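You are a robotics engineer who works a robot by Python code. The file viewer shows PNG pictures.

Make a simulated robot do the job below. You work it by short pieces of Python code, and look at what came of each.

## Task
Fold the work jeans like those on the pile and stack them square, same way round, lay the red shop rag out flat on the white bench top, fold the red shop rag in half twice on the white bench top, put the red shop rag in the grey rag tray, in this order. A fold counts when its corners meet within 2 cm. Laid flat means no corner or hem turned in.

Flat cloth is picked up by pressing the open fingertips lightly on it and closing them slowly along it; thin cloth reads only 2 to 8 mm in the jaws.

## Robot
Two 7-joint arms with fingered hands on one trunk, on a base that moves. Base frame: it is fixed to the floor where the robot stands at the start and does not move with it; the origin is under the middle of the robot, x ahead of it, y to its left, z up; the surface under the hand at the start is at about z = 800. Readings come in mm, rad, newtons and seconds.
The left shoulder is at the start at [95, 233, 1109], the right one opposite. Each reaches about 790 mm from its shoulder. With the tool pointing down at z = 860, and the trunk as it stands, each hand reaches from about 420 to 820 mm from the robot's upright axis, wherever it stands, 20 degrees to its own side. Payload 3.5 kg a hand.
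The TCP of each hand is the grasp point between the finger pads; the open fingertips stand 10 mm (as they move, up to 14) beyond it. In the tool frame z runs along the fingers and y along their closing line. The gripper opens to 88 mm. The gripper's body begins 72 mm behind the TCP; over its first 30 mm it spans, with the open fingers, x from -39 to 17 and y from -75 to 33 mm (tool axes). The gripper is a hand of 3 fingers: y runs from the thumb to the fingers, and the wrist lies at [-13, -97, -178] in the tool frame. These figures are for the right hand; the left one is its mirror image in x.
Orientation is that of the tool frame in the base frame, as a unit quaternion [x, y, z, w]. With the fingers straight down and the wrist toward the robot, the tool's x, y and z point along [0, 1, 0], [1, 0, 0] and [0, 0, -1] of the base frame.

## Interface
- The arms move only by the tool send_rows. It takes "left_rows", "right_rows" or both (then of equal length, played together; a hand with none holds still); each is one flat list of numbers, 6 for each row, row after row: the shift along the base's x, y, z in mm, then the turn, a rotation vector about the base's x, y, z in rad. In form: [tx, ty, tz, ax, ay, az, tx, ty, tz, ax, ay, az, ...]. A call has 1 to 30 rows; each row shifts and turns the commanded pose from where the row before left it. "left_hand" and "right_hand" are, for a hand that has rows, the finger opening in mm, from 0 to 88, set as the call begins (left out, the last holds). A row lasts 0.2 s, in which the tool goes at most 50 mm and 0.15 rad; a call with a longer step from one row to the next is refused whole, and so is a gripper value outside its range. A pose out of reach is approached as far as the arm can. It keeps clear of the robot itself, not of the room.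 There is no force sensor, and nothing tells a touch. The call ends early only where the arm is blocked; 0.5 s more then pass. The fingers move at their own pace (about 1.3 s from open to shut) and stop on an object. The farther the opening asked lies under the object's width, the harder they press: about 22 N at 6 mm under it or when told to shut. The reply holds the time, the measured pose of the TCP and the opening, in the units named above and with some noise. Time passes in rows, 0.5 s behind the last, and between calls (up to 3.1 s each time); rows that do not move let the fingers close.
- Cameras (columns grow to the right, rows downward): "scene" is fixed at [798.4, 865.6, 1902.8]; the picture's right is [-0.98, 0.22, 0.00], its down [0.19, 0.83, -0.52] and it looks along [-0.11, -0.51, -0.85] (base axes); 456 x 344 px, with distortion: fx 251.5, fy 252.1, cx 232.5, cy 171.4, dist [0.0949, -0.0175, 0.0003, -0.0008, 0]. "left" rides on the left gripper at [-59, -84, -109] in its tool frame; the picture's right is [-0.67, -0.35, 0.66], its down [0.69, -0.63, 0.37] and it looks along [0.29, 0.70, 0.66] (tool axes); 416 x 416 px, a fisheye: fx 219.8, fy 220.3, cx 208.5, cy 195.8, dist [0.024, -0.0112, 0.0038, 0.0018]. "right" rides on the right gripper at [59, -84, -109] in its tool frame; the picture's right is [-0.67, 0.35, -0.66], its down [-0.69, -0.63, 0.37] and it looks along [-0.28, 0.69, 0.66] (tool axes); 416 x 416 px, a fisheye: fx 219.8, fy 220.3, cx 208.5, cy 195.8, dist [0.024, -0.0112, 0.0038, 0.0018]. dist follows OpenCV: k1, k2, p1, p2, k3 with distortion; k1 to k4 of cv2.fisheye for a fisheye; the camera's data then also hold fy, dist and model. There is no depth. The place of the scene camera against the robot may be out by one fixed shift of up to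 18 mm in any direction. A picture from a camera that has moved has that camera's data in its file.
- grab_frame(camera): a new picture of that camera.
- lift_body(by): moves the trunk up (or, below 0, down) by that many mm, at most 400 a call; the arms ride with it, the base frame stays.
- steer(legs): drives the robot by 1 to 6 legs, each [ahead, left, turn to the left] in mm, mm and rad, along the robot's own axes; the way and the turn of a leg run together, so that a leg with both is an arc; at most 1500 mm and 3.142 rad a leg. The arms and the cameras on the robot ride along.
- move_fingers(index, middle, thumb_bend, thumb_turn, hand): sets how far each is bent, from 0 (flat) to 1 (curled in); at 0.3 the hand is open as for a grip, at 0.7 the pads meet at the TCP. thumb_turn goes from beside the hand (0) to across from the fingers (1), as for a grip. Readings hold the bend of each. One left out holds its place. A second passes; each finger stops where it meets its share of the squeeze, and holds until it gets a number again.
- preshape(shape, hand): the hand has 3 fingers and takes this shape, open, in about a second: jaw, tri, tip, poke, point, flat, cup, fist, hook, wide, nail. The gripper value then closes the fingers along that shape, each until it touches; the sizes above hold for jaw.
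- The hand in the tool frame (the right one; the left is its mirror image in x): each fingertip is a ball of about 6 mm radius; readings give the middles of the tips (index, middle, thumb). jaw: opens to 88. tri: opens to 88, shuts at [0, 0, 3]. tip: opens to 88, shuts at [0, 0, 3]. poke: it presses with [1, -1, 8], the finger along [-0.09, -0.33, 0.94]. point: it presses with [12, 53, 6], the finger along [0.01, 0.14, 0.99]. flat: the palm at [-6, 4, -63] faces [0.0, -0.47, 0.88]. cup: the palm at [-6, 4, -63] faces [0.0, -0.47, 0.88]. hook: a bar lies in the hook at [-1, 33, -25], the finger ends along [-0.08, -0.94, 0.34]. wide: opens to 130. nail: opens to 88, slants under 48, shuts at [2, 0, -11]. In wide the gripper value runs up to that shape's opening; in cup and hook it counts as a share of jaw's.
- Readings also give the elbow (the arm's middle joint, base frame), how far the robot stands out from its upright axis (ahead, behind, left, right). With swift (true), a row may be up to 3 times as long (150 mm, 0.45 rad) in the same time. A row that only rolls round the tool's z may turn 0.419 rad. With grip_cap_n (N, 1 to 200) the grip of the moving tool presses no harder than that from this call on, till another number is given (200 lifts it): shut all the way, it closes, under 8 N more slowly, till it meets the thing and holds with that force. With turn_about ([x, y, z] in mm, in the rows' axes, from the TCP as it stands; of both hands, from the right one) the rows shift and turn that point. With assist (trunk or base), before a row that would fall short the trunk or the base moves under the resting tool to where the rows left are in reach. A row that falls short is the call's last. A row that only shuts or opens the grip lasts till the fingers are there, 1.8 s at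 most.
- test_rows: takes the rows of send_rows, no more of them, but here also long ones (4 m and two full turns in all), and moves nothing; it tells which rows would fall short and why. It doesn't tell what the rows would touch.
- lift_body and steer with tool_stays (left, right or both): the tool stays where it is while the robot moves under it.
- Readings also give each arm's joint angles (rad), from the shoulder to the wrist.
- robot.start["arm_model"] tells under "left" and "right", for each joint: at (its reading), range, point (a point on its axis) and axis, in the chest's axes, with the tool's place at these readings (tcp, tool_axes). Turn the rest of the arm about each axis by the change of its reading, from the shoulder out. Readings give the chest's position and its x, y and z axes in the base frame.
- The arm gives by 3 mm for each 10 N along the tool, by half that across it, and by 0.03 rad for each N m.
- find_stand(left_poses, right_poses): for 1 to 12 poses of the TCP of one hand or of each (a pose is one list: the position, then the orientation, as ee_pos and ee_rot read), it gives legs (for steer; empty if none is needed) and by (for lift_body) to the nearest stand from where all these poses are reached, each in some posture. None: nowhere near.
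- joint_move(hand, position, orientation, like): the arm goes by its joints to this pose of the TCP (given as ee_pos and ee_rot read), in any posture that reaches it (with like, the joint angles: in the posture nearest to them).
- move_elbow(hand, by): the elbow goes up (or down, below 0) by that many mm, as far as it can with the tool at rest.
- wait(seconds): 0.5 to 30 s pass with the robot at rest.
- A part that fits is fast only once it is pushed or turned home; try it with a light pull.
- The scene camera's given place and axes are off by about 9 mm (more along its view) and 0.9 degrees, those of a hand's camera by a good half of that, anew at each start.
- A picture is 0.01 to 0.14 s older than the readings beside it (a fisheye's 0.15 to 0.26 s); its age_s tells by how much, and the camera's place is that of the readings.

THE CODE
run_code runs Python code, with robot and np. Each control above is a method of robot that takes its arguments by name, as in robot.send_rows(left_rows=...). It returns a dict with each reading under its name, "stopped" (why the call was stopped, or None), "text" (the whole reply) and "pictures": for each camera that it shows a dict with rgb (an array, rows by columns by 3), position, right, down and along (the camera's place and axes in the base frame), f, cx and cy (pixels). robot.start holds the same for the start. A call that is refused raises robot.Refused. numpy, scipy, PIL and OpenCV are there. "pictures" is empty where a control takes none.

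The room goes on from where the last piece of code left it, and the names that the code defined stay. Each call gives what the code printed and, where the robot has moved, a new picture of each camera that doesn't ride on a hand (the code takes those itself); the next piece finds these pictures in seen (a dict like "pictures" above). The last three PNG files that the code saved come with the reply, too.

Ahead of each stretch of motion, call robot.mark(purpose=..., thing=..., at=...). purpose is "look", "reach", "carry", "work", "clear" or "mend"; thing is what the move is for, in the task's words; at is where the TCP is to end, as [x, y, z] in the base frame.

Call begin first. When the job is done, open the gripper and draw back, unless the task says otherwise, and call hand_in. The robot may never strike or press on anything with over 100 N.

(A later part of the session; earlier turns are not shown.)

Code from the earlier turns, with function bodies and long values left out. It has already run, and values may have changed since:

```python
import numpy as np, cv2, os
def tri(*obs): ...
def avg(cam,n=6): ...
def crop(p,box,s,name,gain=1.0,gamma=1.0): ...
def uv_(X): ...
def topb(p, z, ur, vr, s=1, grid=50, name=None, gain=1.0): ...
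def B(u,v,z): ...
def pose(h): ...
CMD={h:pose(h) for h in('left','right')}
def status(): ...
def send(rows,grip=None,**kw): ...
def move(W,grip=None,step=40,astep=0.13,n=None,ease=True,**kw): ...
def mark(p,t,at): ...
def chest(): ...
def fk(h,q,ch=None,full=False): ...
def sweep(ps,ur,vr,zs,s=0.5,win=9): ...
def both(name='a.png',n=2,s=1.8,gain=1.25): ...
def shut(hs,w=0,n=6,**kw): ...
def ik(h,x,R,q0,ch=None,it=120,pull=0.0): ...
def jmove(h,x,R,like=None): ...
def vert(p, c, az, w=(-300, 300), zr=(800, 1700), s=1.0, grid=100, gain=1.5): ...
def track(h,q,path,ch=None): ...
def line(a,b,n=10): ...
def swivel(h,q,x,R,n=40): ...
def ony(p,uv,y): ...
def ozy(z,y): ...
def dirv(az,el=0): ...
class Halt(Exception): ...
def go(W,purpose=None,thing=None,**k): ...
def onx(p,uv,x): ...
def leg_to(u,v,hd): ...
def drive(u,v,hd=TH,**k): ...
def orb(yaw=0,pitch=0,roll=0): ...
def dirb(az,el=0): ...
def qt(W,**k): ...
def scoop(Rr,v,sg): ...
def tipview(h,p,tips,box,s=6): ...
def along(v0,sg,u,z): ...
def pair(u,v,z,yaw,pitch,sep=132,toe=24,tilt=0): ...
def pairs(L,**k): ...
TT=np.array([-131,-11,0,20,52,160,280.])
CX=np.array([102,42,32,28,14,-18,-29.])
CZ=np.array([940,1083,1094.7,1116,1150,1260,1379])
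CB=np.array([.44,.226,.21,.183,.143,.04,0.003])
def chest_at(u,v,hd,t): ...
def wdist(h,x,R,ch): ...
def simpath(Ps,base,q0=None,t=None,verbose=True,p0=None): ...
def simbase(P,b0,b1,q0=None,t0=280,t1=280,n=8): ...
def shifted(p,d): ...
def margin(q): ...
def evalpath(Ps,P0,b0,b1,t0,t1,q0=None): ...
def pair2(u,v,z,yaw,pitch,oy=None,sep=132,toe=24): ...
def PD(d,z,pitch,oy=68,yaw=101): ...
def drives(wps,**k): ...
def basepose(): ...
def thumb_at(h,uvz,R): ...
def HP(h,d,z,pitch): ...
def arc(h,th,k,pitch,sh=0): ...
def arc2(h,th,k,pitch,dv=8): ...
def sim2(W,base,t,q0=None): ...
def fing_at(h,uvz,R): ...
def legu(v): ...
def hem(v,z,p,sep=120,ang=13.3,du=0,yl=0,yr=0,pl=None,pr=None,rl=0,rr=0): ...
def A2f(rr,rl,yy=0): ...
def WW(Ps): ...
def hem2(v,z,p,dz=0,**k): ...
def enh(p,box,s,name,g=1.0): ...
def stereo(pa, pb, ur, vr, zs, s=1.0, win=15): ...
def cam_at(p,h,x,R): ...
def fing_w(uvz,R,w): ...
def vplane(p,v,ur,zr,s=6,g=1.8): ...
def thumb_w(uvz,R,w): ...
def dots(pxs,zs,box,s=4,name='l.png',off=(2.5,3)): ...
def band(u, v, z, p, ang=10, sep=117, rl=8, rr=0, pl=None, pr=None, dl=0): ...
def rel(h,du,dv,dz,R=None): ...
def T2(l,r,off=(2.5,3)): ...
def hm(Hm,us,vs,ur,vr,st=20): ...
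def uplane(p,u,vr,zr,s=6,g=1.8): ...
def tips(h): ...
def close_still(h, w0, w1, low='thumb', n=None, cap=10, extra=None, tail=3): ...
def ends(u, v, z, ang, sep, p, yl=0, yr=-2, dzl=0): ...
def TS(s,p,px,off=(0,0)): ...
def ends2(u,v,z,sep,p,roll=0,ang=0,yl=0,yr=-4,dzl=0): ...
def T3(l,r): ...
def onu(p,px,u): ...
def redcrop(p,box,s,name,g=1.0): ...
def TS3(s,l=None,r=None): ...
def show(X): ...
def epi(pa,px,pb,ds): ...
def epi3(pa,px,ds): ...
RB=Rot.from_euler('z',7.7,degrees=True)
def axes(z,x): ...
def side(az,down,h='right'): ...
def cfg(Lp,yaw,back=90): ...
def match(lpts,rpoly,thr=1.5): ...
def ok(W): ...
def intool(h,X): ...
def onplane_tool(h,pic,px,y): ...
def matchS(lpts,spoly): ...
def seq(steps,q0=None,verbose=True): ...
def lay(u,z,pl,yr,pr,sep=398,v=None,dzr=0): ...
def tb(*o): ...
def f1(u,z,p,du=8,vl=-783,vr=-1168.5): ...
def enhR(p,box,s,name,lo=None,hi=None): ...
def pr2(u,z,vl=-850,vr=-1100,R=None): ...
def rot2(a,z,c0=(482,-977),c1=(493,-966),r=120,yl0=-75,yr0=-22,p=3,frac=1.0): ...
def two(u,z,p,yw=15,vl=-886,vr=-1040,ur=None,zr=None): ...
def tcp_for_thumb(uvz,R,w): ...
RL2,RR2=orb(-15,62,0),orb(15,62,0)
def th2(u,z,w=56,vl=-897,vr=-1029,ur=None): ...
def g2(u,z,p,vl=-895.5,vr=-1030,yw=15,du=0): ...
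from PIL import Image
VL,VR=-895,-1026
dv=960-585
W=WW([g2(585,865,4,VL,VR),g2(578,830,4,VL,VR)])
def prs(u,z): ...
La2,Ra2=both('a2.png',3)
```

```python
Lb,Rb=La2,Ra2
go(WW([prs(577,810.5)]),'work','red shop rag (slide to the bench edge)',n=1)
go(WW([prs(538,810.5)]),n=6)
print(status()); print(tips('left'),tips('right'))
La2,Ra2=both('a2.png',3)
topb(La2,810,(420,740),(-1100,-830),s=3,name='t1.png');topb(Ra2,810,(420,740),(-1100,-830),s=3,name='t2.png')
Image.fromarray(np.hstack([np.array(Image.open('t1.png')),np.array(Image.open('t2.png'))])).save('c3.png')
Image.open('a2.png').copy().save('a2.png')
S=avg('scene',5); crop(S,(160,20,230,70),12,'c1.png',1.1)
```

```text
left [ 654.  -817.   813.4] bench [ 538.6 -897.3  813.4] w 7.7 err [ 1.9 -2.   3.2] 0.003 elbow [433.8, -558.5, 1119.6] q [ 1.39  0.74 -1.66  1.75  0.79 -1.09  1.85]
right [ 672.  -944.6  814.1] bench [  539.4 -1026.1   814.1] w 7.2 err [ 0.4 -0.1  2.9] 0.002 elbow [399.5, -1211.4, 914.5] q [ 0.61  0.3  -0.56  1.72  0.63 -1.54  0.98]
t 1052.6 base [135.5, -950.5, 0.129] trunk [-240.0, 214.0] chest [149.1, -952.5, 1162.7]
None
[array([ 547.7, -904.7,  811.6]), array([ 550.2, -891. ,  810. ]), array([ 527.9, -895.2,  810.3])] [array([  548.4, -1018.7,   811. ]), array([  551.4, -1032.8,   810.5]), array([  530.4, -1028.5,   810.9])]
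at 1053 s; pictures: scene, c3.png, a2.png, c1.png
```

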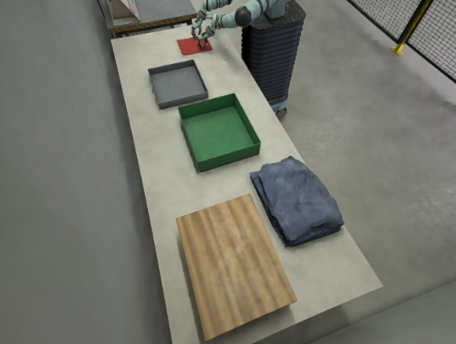

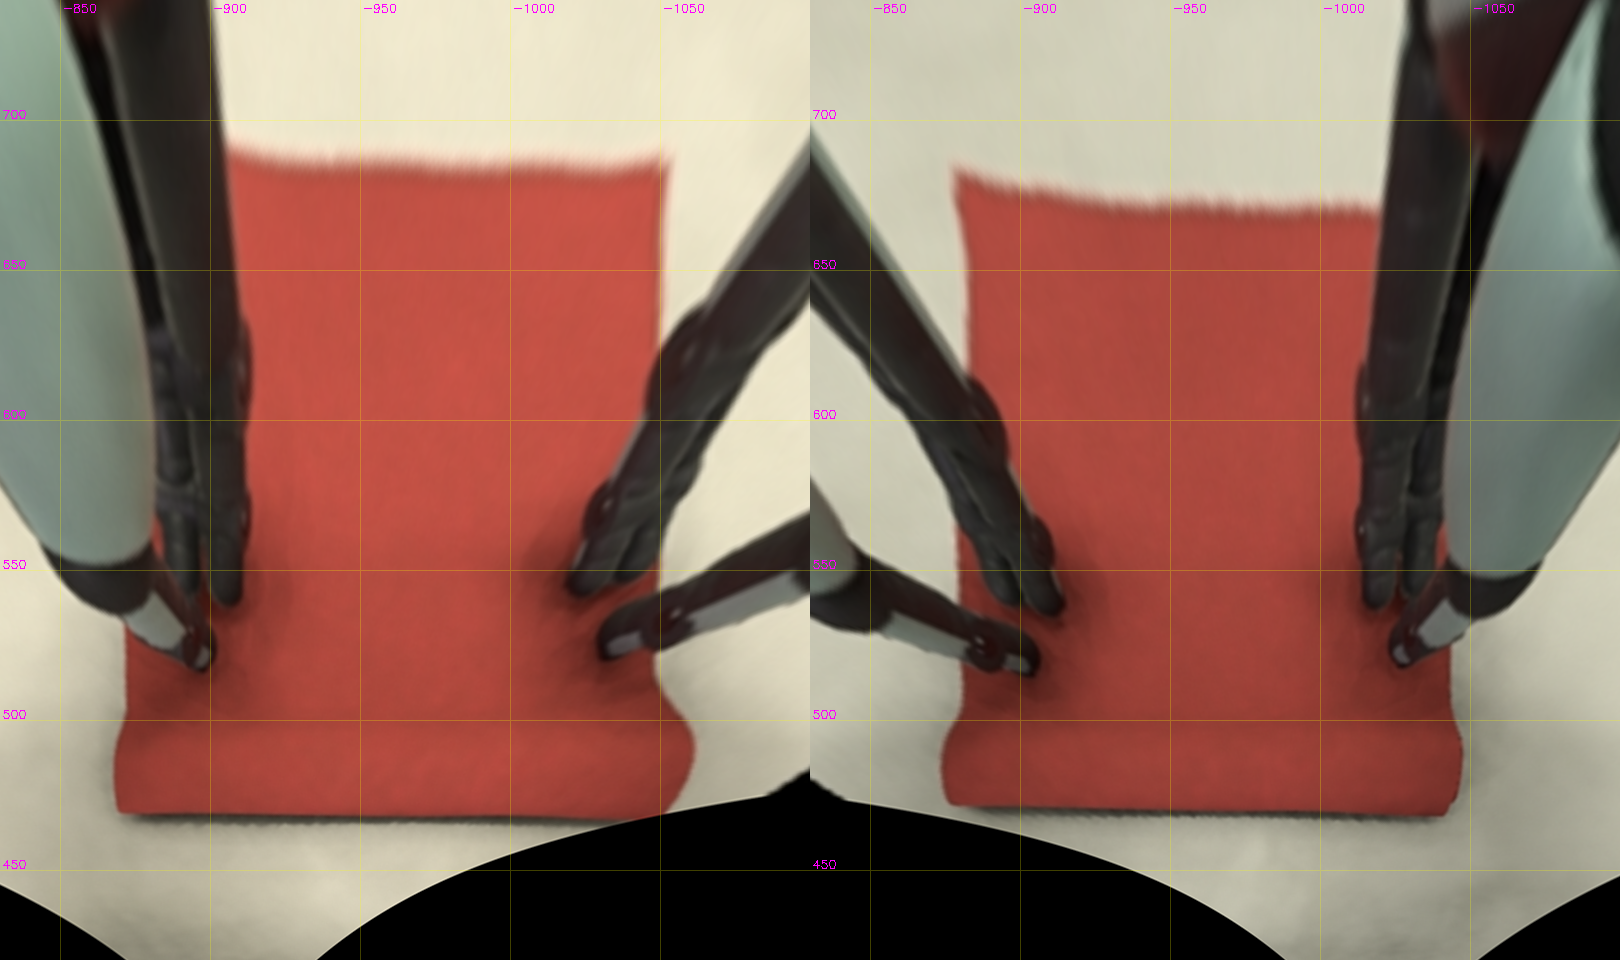

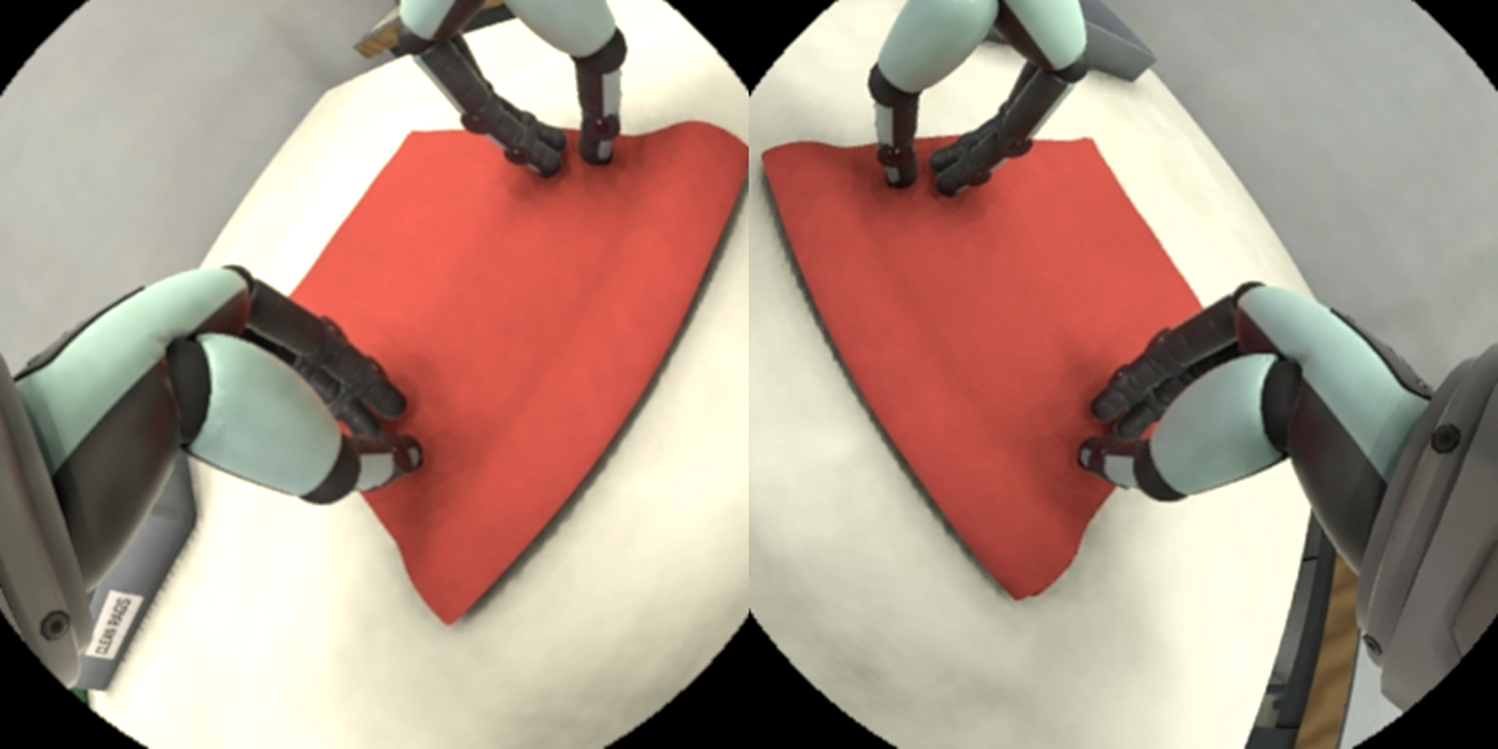

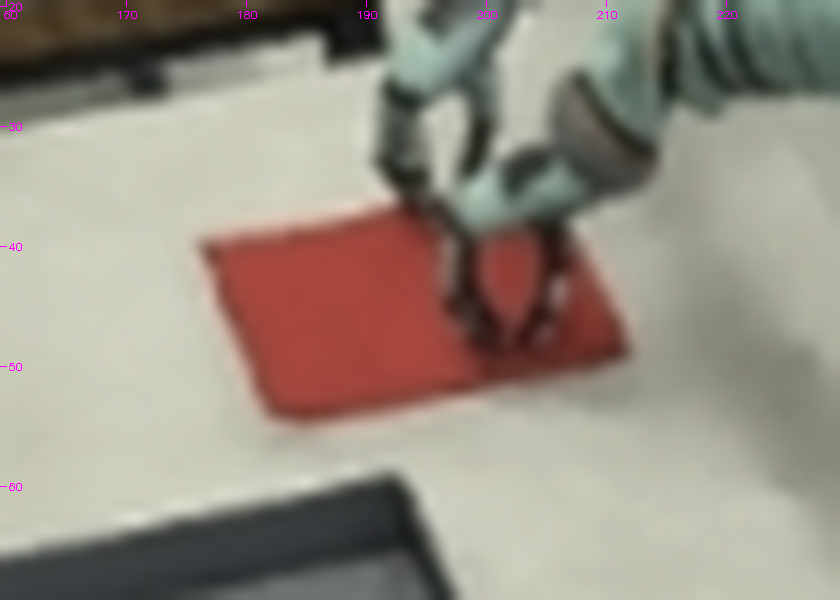

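```python
mark('work','red shop rag (slide to the bench edge)',B(374,-895,813))
res=drives([(-158,-960,-0.3)])
print(res['stopped'])
print(status()); print(tips('left'),tips('right'))
La2,Ra2=both('a2.png',3)
topb(La2,806,(240,560),(-1100,-830),s=3,name='t1.png');topb(Ra2,806,(240,560),(-1100,-830),s=3,name='t2.png')
Image.fromarray(np.hstack([np.array(Image.open('t1.png')),np.array(Image.open('t2.png'))])).save('c3.png')
Image.open('a2.png').copy().save('a2.png')
```

```text
base at [-151. -964.] hd -0.0 []
None
left [ 489.2 -837.6  812.5] bench [ 372.6 -895.6  812.5] w 7.2 err [0. 0. 0.] 0.0 elbow [270.4, -585.8, 1119.7] q [ 1.39  0.74 -1.67  1.75  0.81 -1.09  1.84]
right [ 507.1 -967.6  814.9] bench [  372.9 -1026.8   814.9] w 9.4 err [0. 0. 0.] 0.0 elbow [240.6, -1234.8, 916.3] q [ 0.61  0.3  -0.56  1.71  0.63 -1.54  0.98]
t 1056.9 base [-20.1, -975.8, 0.134] trunk [-240.0, 215.0] chest [-13.7, -974.5, 1163.3]
None
[array([ 380.8, -904.6,  811. ]), array([ 384.1, -889.2,  809.1]), array([ 362.6, -892.9,  808.8])] [array([  381.4, -1019.1,   812.3]), array([  384.9, -1033.5,   811.3]), array([  361.5, -1030. ,   810.6])]
at 1058 s; pictures: scene, t2.png, c3.png, a2.png
```

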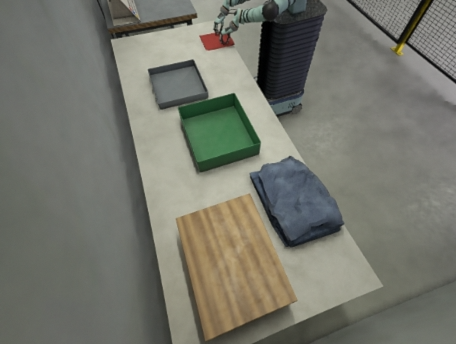

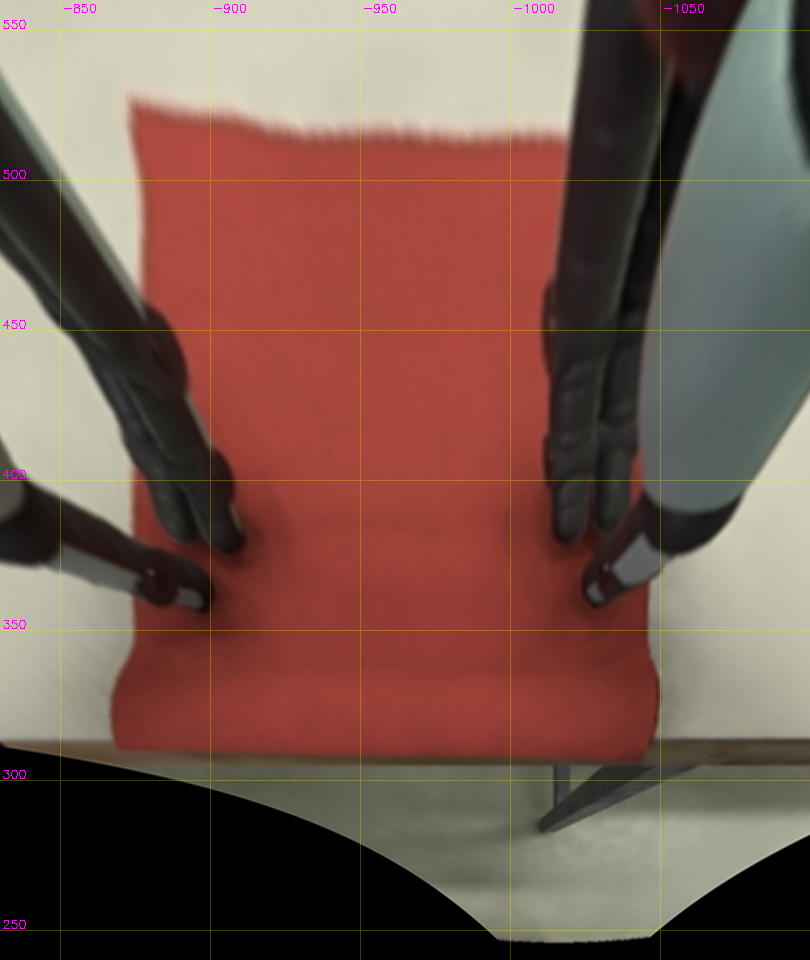

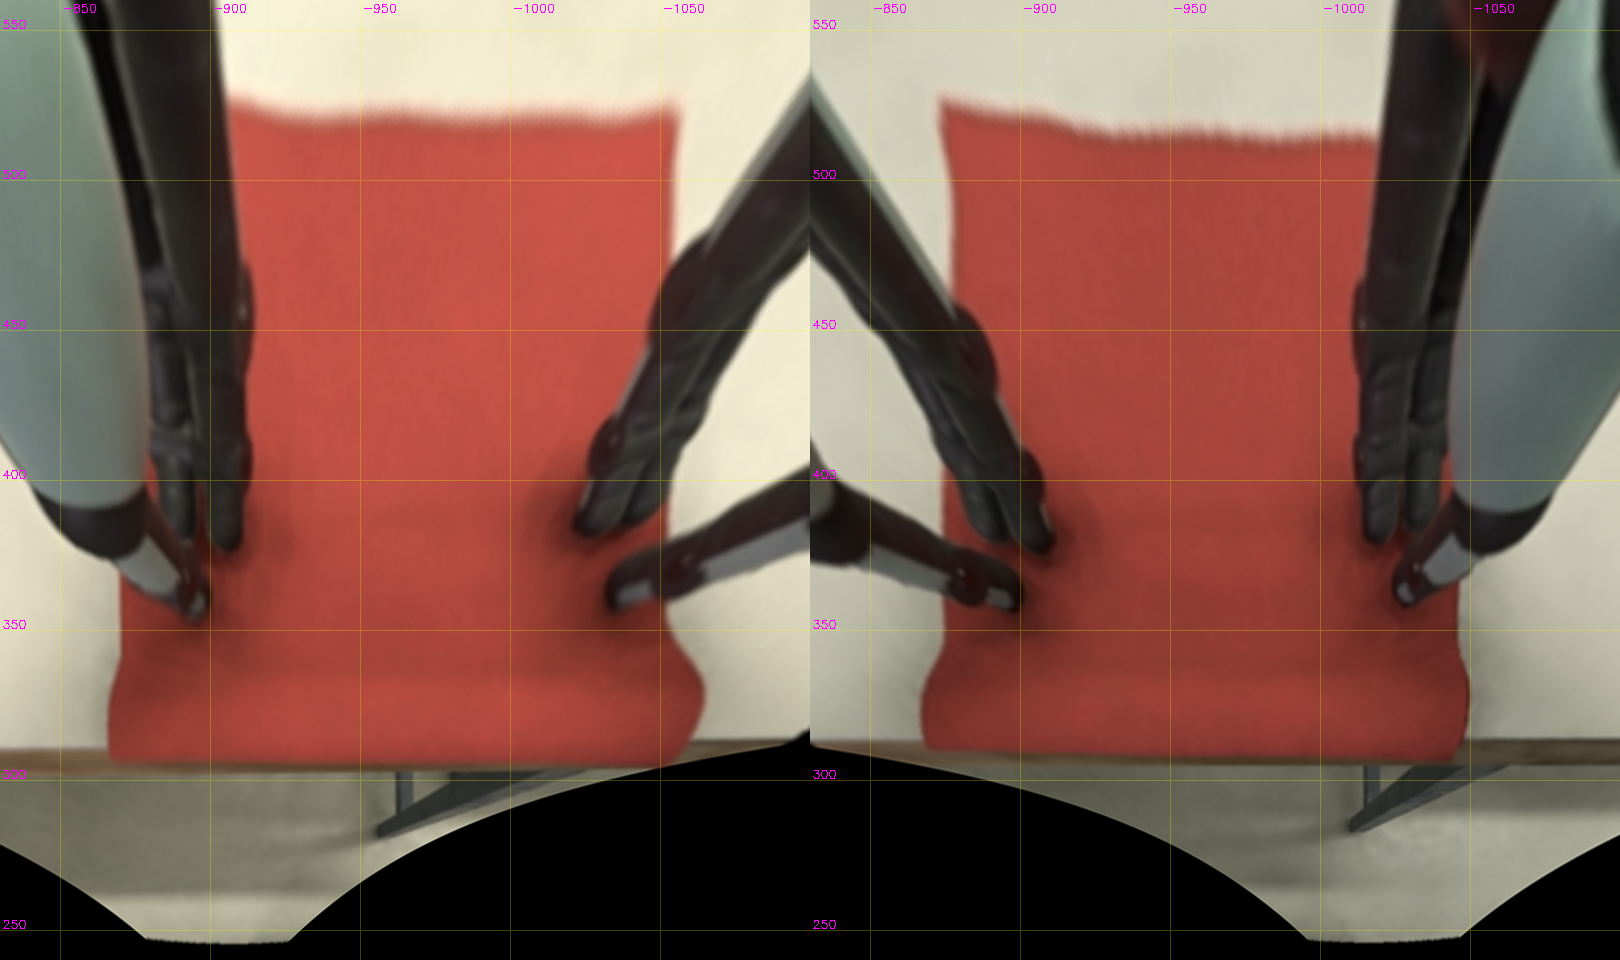

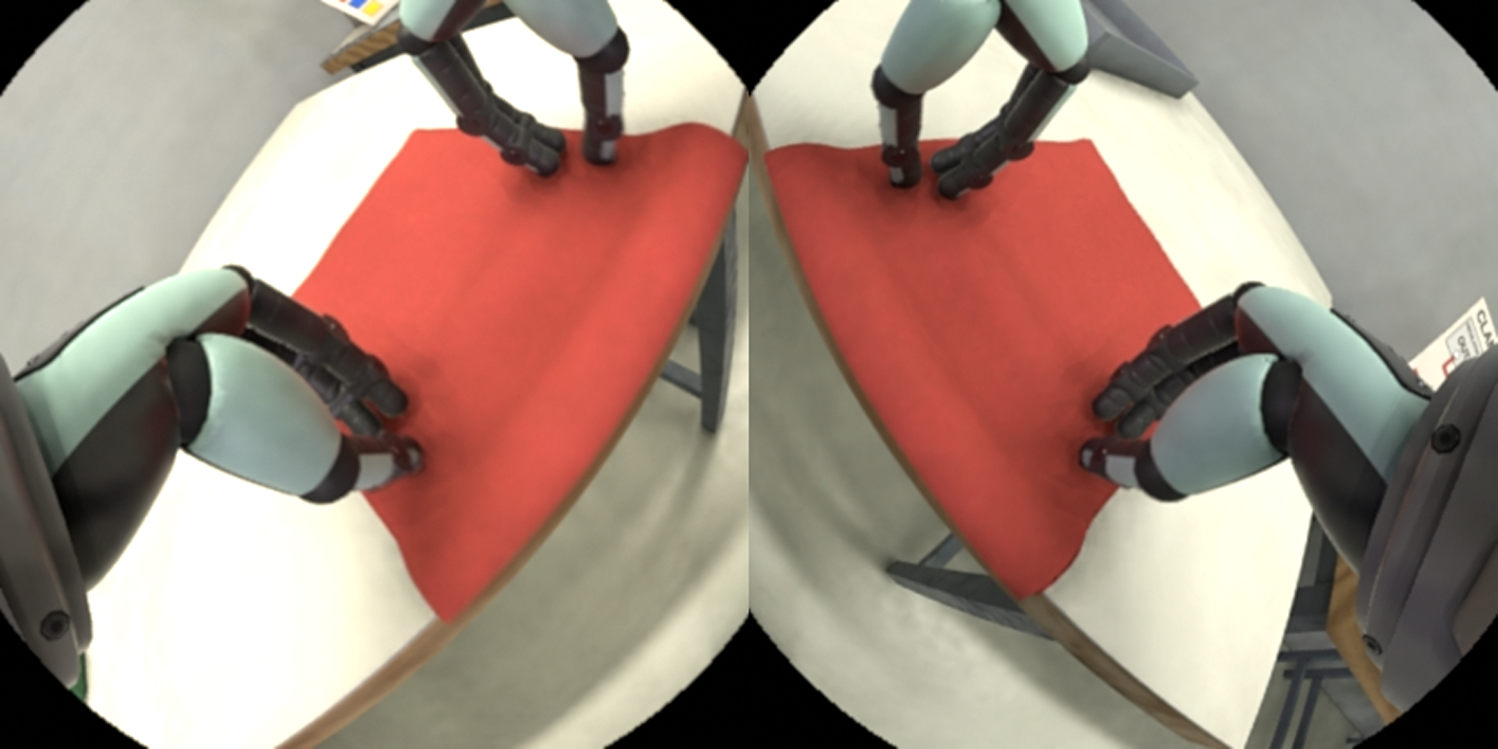

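```python
d=RB.apply([-22,0,0]) if hasattr(RB,'apply') else RB@np.array([-22,0,0.])
W={h:[(CMD[h][0]+d,CMD[h][1])] for h in('left','right')}
go(W,'work','red shop rag (slide to the bench edge)',n=4)
print(status())
W={h:[(CMD[h][0]+np.array([0,0,40.]),CMD[h][1])] for h in('left','right')}
go(W,'reach','red shop rag',n=3)
for h in CMD: CMD[h]=pose(h)
print(status())
La2,Ra2=both('a2.png',3)
topb(La2,803,(240,560),(-1100,-830),s=3,name='t1.png');topb(Ra2,803,(240,560),(-1100,-830),s=3,name='t2.png')
Image.fromarray(np.hstack([np.array(Image.open('t1.png')),np.array(Image.open('t2.png'))])).save('c3.png')
Image.open('a2.png').copy().save('a2.png')
S=avg('scene',5); crop(S,(190,15,260,65),12,'c1.png',1.1)
```

```text
left [ 467.  -841.3  812.8] bench [ 350.1 -896.3  812.8] w 8.4 err [-0.4 -0.8  0.3] 0.0 elbow [265.9, -575.8, 1113.5] q [ 1.37  0.76 -1.66  1.84  0.78 -1.17  1.91]
right [ 488.8 -969.2  814.6] bench [  354.5 -1026.    814.6] w 8.9 err [ 3.5  1.3 -0.3] 0.003 elbow [221.2, -1240.2, 902.5] q [ 0.56  0.3  -0.57  1.8   0.62 -1.6   1.01]
t 1059.4 base [-19.9, -975.8, 0.134] trunk [-240.0, 215.0] chest [-11.4, -973.1, 1163.5]
None
left [ 467.6 -841.3  853.3] bench [ 350.7 -896.4  853.3] w 5.9 err [0. 0. 0.] 0.0 elbow [267.8, -567.1, 1142.4] q [ 1.45  0.82 -1.64  1.92  0.89 -1.21  1.9 ]
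right [ 488.3 -968.4  855. ] bench [  354.1 -1025.1   855. ] w 7.2 err [0. 0. 0.] 0.0 elbow [231.1, -1230.8, 910.7] q [ 0.59  0.27 -0.51  1.87  0.71 -1.76  1.04]
t 1060.7 base [-19.9, -975.8, 0.134] trunk [-240.0, 215.0] chest [-11.2, -973.1, 1163.9]
None
at 1061 s; pictures: scene, c3.png, a2.png, c1.png
```

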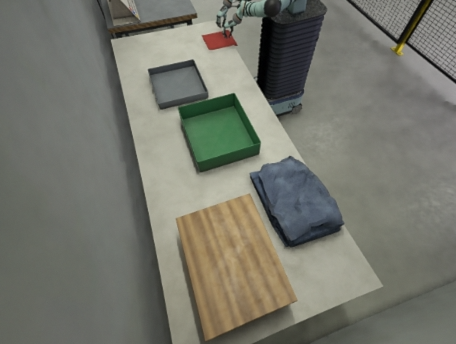

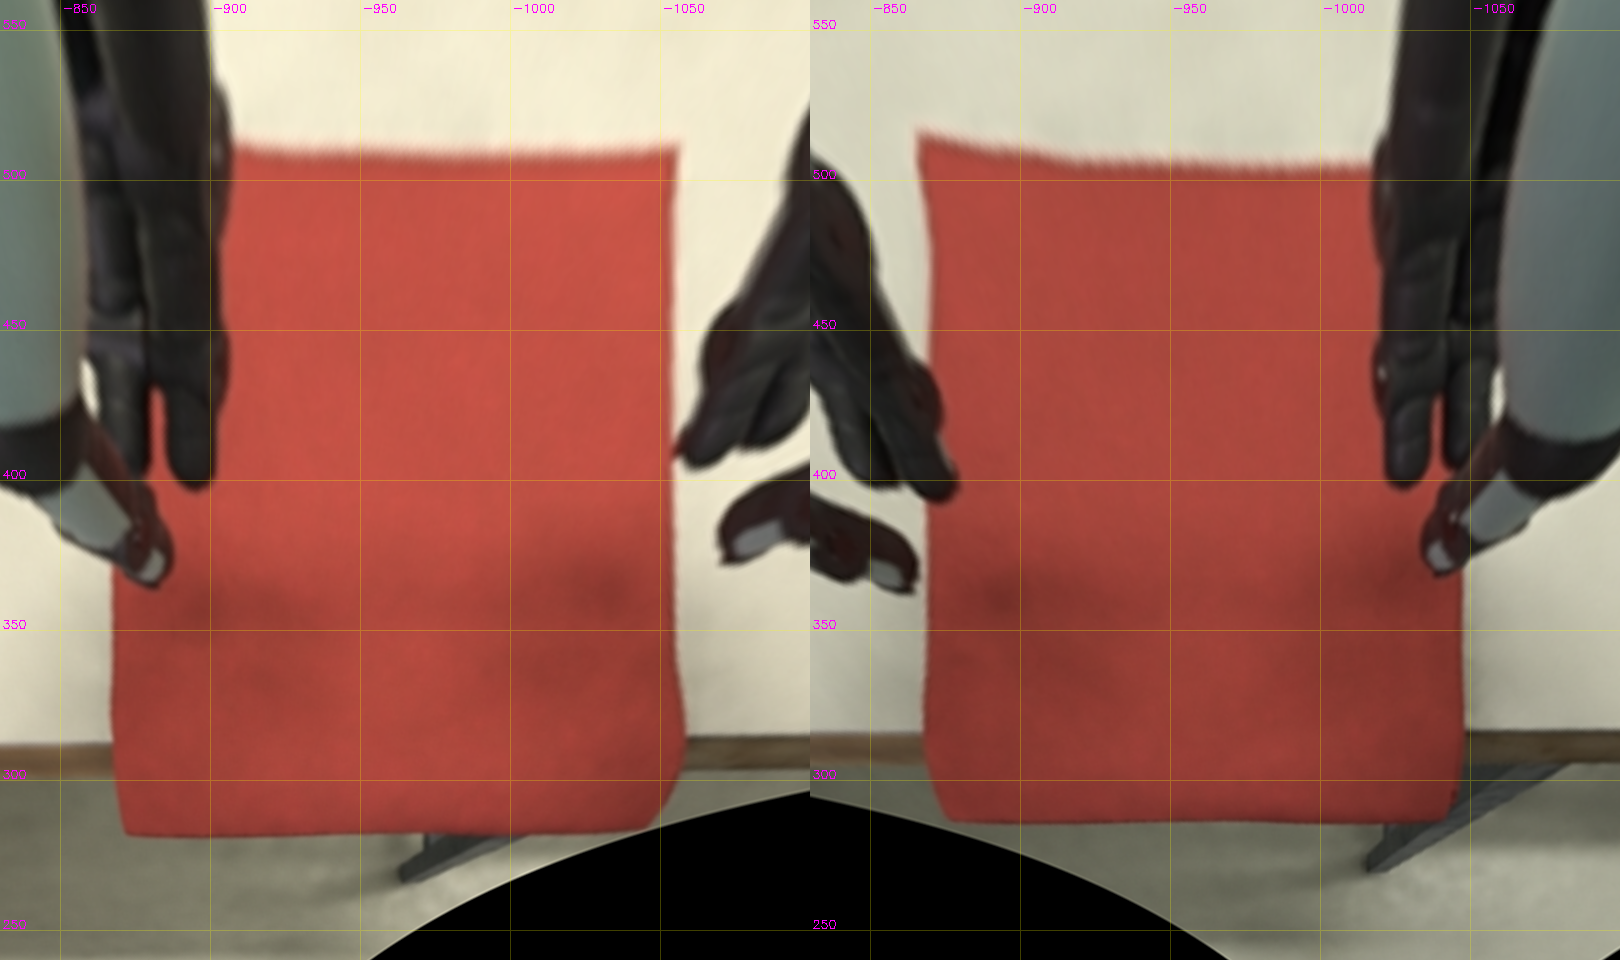

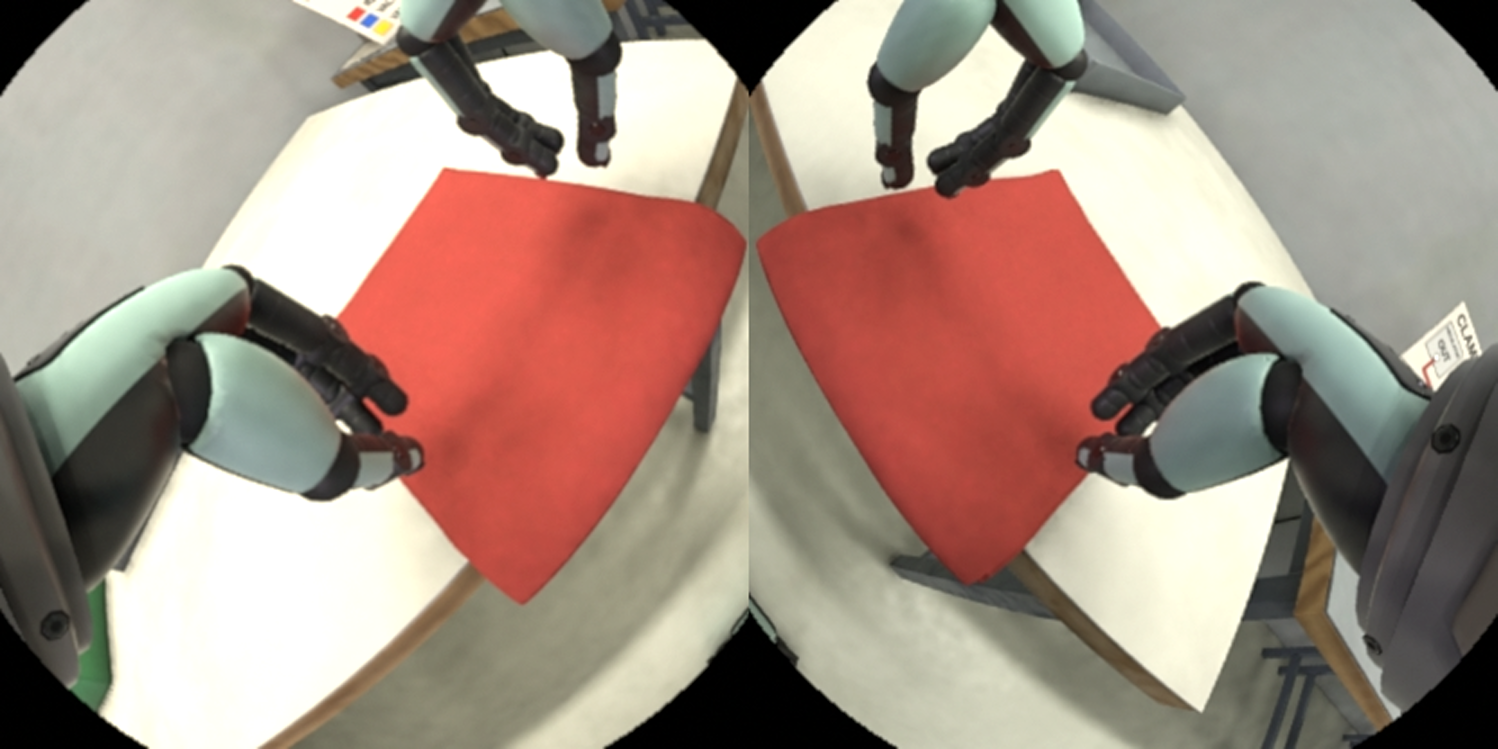

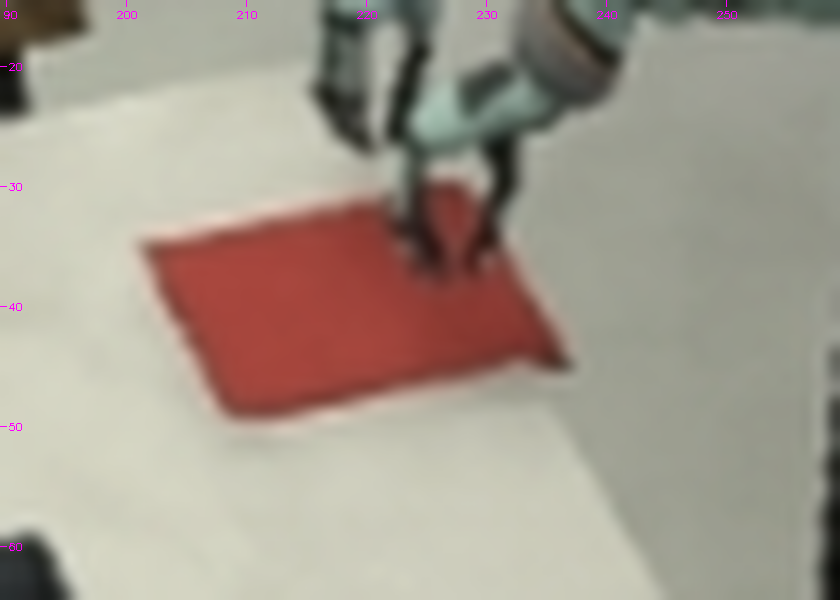

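```python
print(T3((290.5,335),(4.5,136)),T3((414,134.5),(124,325)))
print(RL2.as_rotvec(),orb(-15,62,0).as_rotvec())
VL,VR=-895,-1024
P1=g2(300,865,28,VL,VR);P2=th2(250,800,56,VL,VR);P3=th2(256,764,56,VL,VR);P4=th2(299,764,56,VL,VR)
b=(-151,-964,0)
q=seq([(b,62,P) for P in(P1,P2,P3,P4)])
print(qt(WW([P1,P2,P3]),n=14))
```

```text
(array([ 288., -867.,  787.]), [2.6, 2.6]) (array([  285., -1041.,   808.]), [2.2, 2.2])
[1.63800415 1.44155641 0.86617448] [1.63800415 1.44155641 0.86617448]
(-151, -964, 0) 62 l [ 299. -895.  865.] [ 1.2   0.85 -1.64  2.22  0.29 -1.62  2.29] e 0 0.0 wd 319 elb [ 158. -570. 1076.]
(-151, -964, 0) 62 r [  301. -1024.   865.] [ 0.32  0.4  -0.7   2.18  0.1  -1.32  1.11] e 0 0.0 wd 323 elb [  -17. -1300.   880.]
(-151, -964, 0) 62 l [ 263. -895.  831.] [ 0.87  0.68 -1.8   1.93 -0.52 -1.94  2.66] e 0 0.0 wd 395 elb [ 106. -586.  976.]
(-151, -964, 0) 62 r [  263. -1024.   831.] [ 0.02  0.4  -0.82  1.9  -1.52 -0.74  2.05] e 0 0.0 wd 398 elb [ -116. -1303.   870.]
(-151, -964, 0) 62 l [ 269. -895.  795.] [ 0.83  0.63 -1.82  1.77 -0.56 -1.91  2.74] e 0 0.0 wd 430 elb [ 100. -599.  961.]
(-151, -964, 0) 62 r [  269. -1024.   795.] [ 0.06  0.39 -0.85  1.75 -1.62 -0.81  2.25] e 0 0.0 wd 432 elb [ -103. -1299.   868.]
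(-151, -964, 0) 62 l [ 312. -895.  795.] [ 0.9   0.62 -1.8   1.68 -0.53 -1.82  2.77] e 0 0.0 wd 447 elb [ 117. -607.  974.]
(-151, -964, 0) 62 r [  312. -1024.   795.] [ 0.16  0.36 -0.81  1.66 -1.59 -0.77  2.26] e 0 0.0 wd 449 elb [  -70. -1291.   867.]
every row is in reach
at 1061 s; pictures: scene
```

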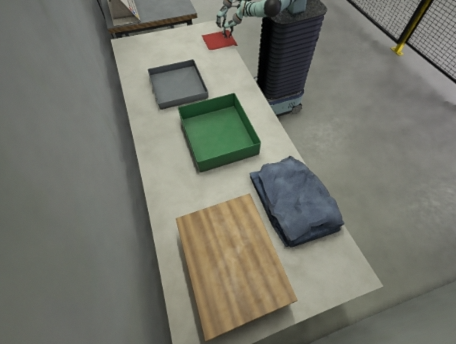

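```python
w0=64
P1=g2(296,868,26,VL,VR);P2=th2(248,800,w0,VL,VR);P3=th2(262,764,w0,VL,VR)
go(WW([P1,P2,P3]),'reach','red shop rag',grip={'left':w0,'right':w0},n=15)
print(status()); print(tips('left'),tips('right'))
La2,Ra2=both('a2.png',3)
S=avg('scene',5); crop(S,(195,10,265,60),12,'c1.png',1.1)
```

```text
left [ 394.8 -851.1  799.4] bench [ 277.2 -896.3  799.4] w 62.9 err [ 0.6 -0.3  0.4] 0.005 elbow [187.2, -582.4, 968.3] q [ 0.85  0.62 -1.83  1.76 -0.53 -1.92  2.75]
right [ 408.6 -978.3  797.6] bench [  273.8 -1024.2   797.6] w 65.8 err [-2.7 -1.5 -1.4] 0.002 elbow [79.9, -1302.5, 873.3] q [ 0.08  0.41 -0.87  1.74 -1.58 -0.84  2.25]
t 1064.1 base [-19.9, -975.8, 0.134] trunk [-240.0, 215.0] chest [-12.6, -973.7, 1162.2]
None
[array([ 296.7, -906.6,  831.5]), array([ 299.3, -892.6,  832.5]), array([ 261.2, -892.3,  764.2])] [array([  293.3, -1013.6,   829.5]), array([  295.7, -1027.1,   829.6]), array([  259.7, -1027.6,   762.3])]
at 1064 s; pictures: scene, a2.png, c1.png
```

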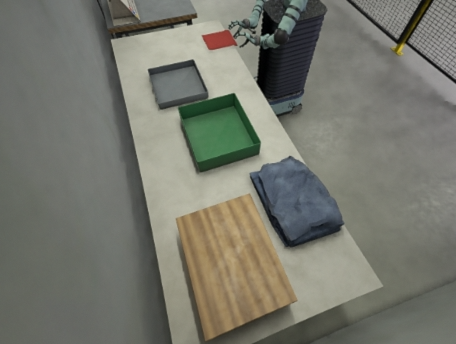

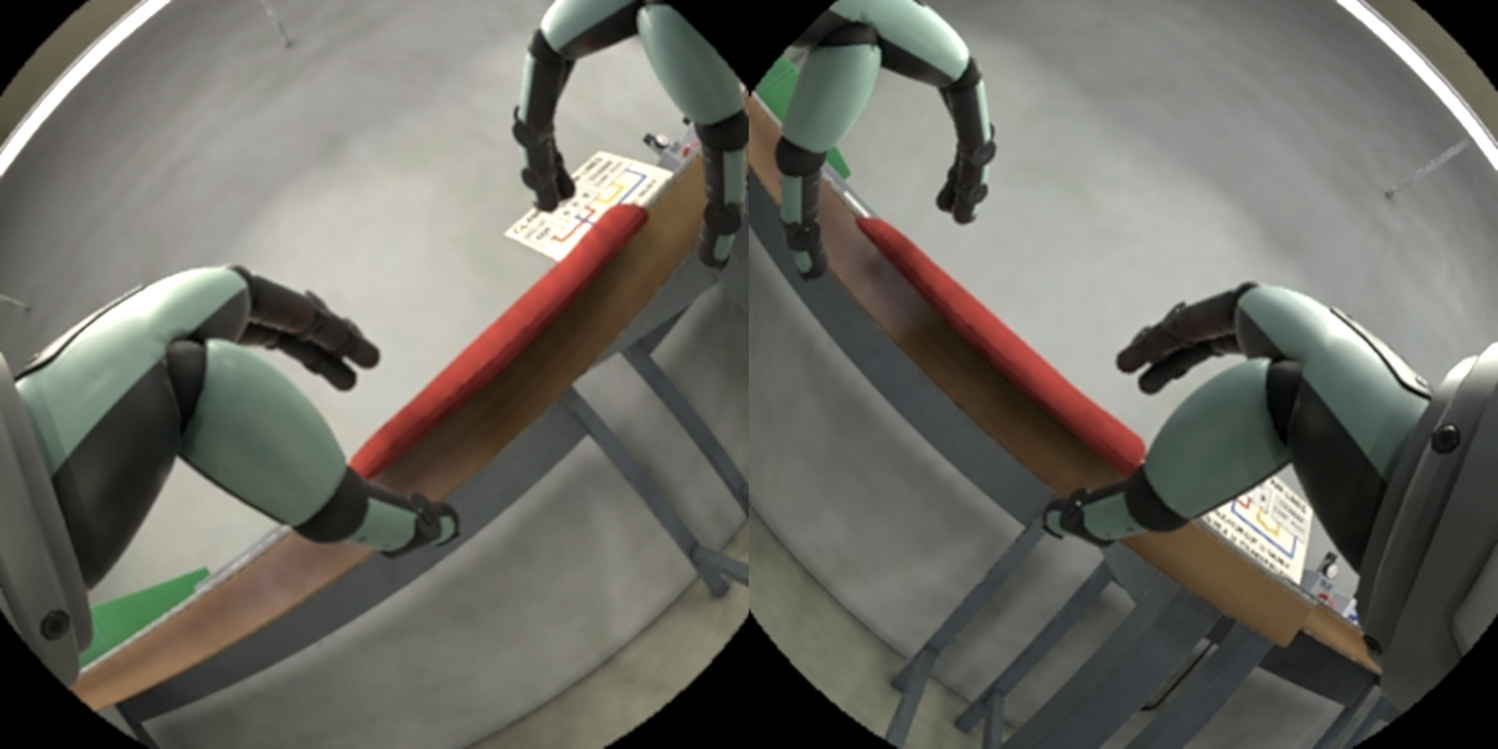

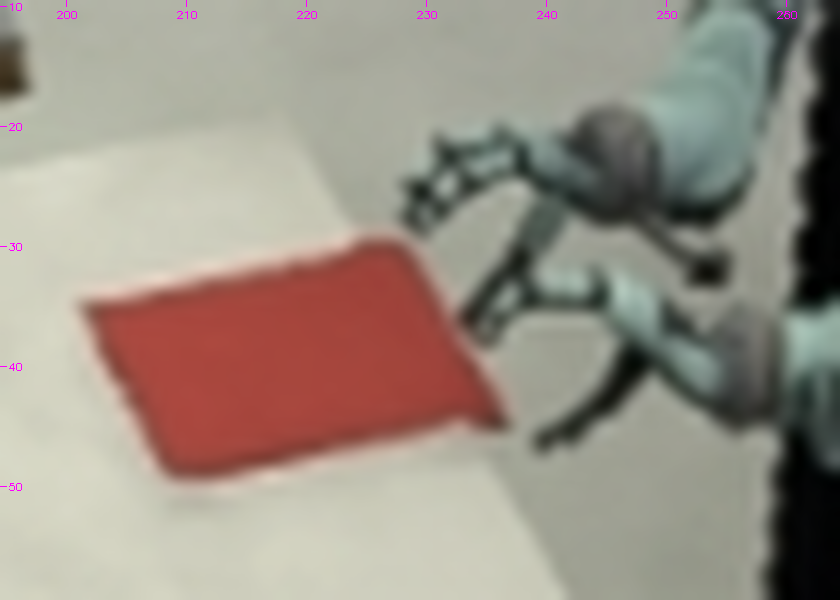

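```python
go(WW([th2(299,772,w0,VL,VR,ur=301),th2(302,802,w0,VL,VR,ur=304)]),'reach','red shop rag',n=7)
print(status()); print(tips('left'),tips('right'))
La2,Ra2=both('a1.png',2)
go(WW([th2(302,805,5,VL,VR,ur=304)]),grip={'left':0,'right':0},n=5,ease=False,grip_cap_n=18)
send({h:np.zeros((2,6)) for h in('left','right')})
print(status()); print(tips('left'),tips('right'))
La2,Ra2=both('a2.png',3)
S=avg('scene',5); crop(S,(195,10,265,60),12,'c1.png',1.1)
```

```text
left [ 434.7 -845.8  838. ] bench [ 317.5 -896.4  838. ] w 62.9 err [ 0.8 -0.4  1. ] 0.002 elbow [204.6, -570.4, 997.8] q [ 0.95  0.68 -1.76  1.82 -0.49 -1.82  2.68]
right [ 451.1 -970.5  835.7] bench [  317.  -1022.2   835.7] w 65.8 err [-1.8  0.6 -1.3] 0.004 elbow [103.6, -1291.9, 871.0] q [ 0.15  0.39 -0.78  1.8  -1.42 -0.72  2.04]
t 1065.9 base [-19.9, -975.8, 0.134] trunk [-240.0, 215.0] chest [-12.3, -973.6, 1162.2]
None
[array([ 337.2, -906.7,  870. ]), array([ 339.7, -892.7,  871. ]), array([ 301.3, -892.3,  802.9])] [array([  336.5, -1011.6,   867.6]), array([  338.9, -1025.1,   867.7]), array([  302.8, -1025.5,   800.4])]
left [ 420.9 -842.8  813.1] bench [ 304.2 -891.6  813.1] w 4.3 err [ 0.8  0.9 -0.8] 0.002 elbow [193.2, -575.9, 981.9] q [ 0.9   0.65 -1.79  1.77 -0.52 -1.84  2.73]
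right [ 439.5 -978.5  812.5] bench [  304.4 -1028.6   812.5] w 0.0 err [-0.6 -2.  -1.4] 0.004 elbow [99.1, -1297.0, 873.0] q [ 0.13  0.4  -0.82  1.74 -1.52 -0.77  2.18]
t 1068.4 base [-19.9, -975.8, 0.134] trunk [-240.0, 215.0] chest [-12.5, -973.6, 1162.5]
None
[array([ 309.2, -897.8,  817.5]), array([ 313.6, -884.9,  818.6]), array([ 301.3, -891. ,  801.5])] [array([  308.7, -1021.2,   813.4]), array([  313.2, -1035.5,   813.6]), array([  302.2, -1028.9,   799.2])]
at 1069 s; pictures: scene, a1.png, a2.png, c1.png
```

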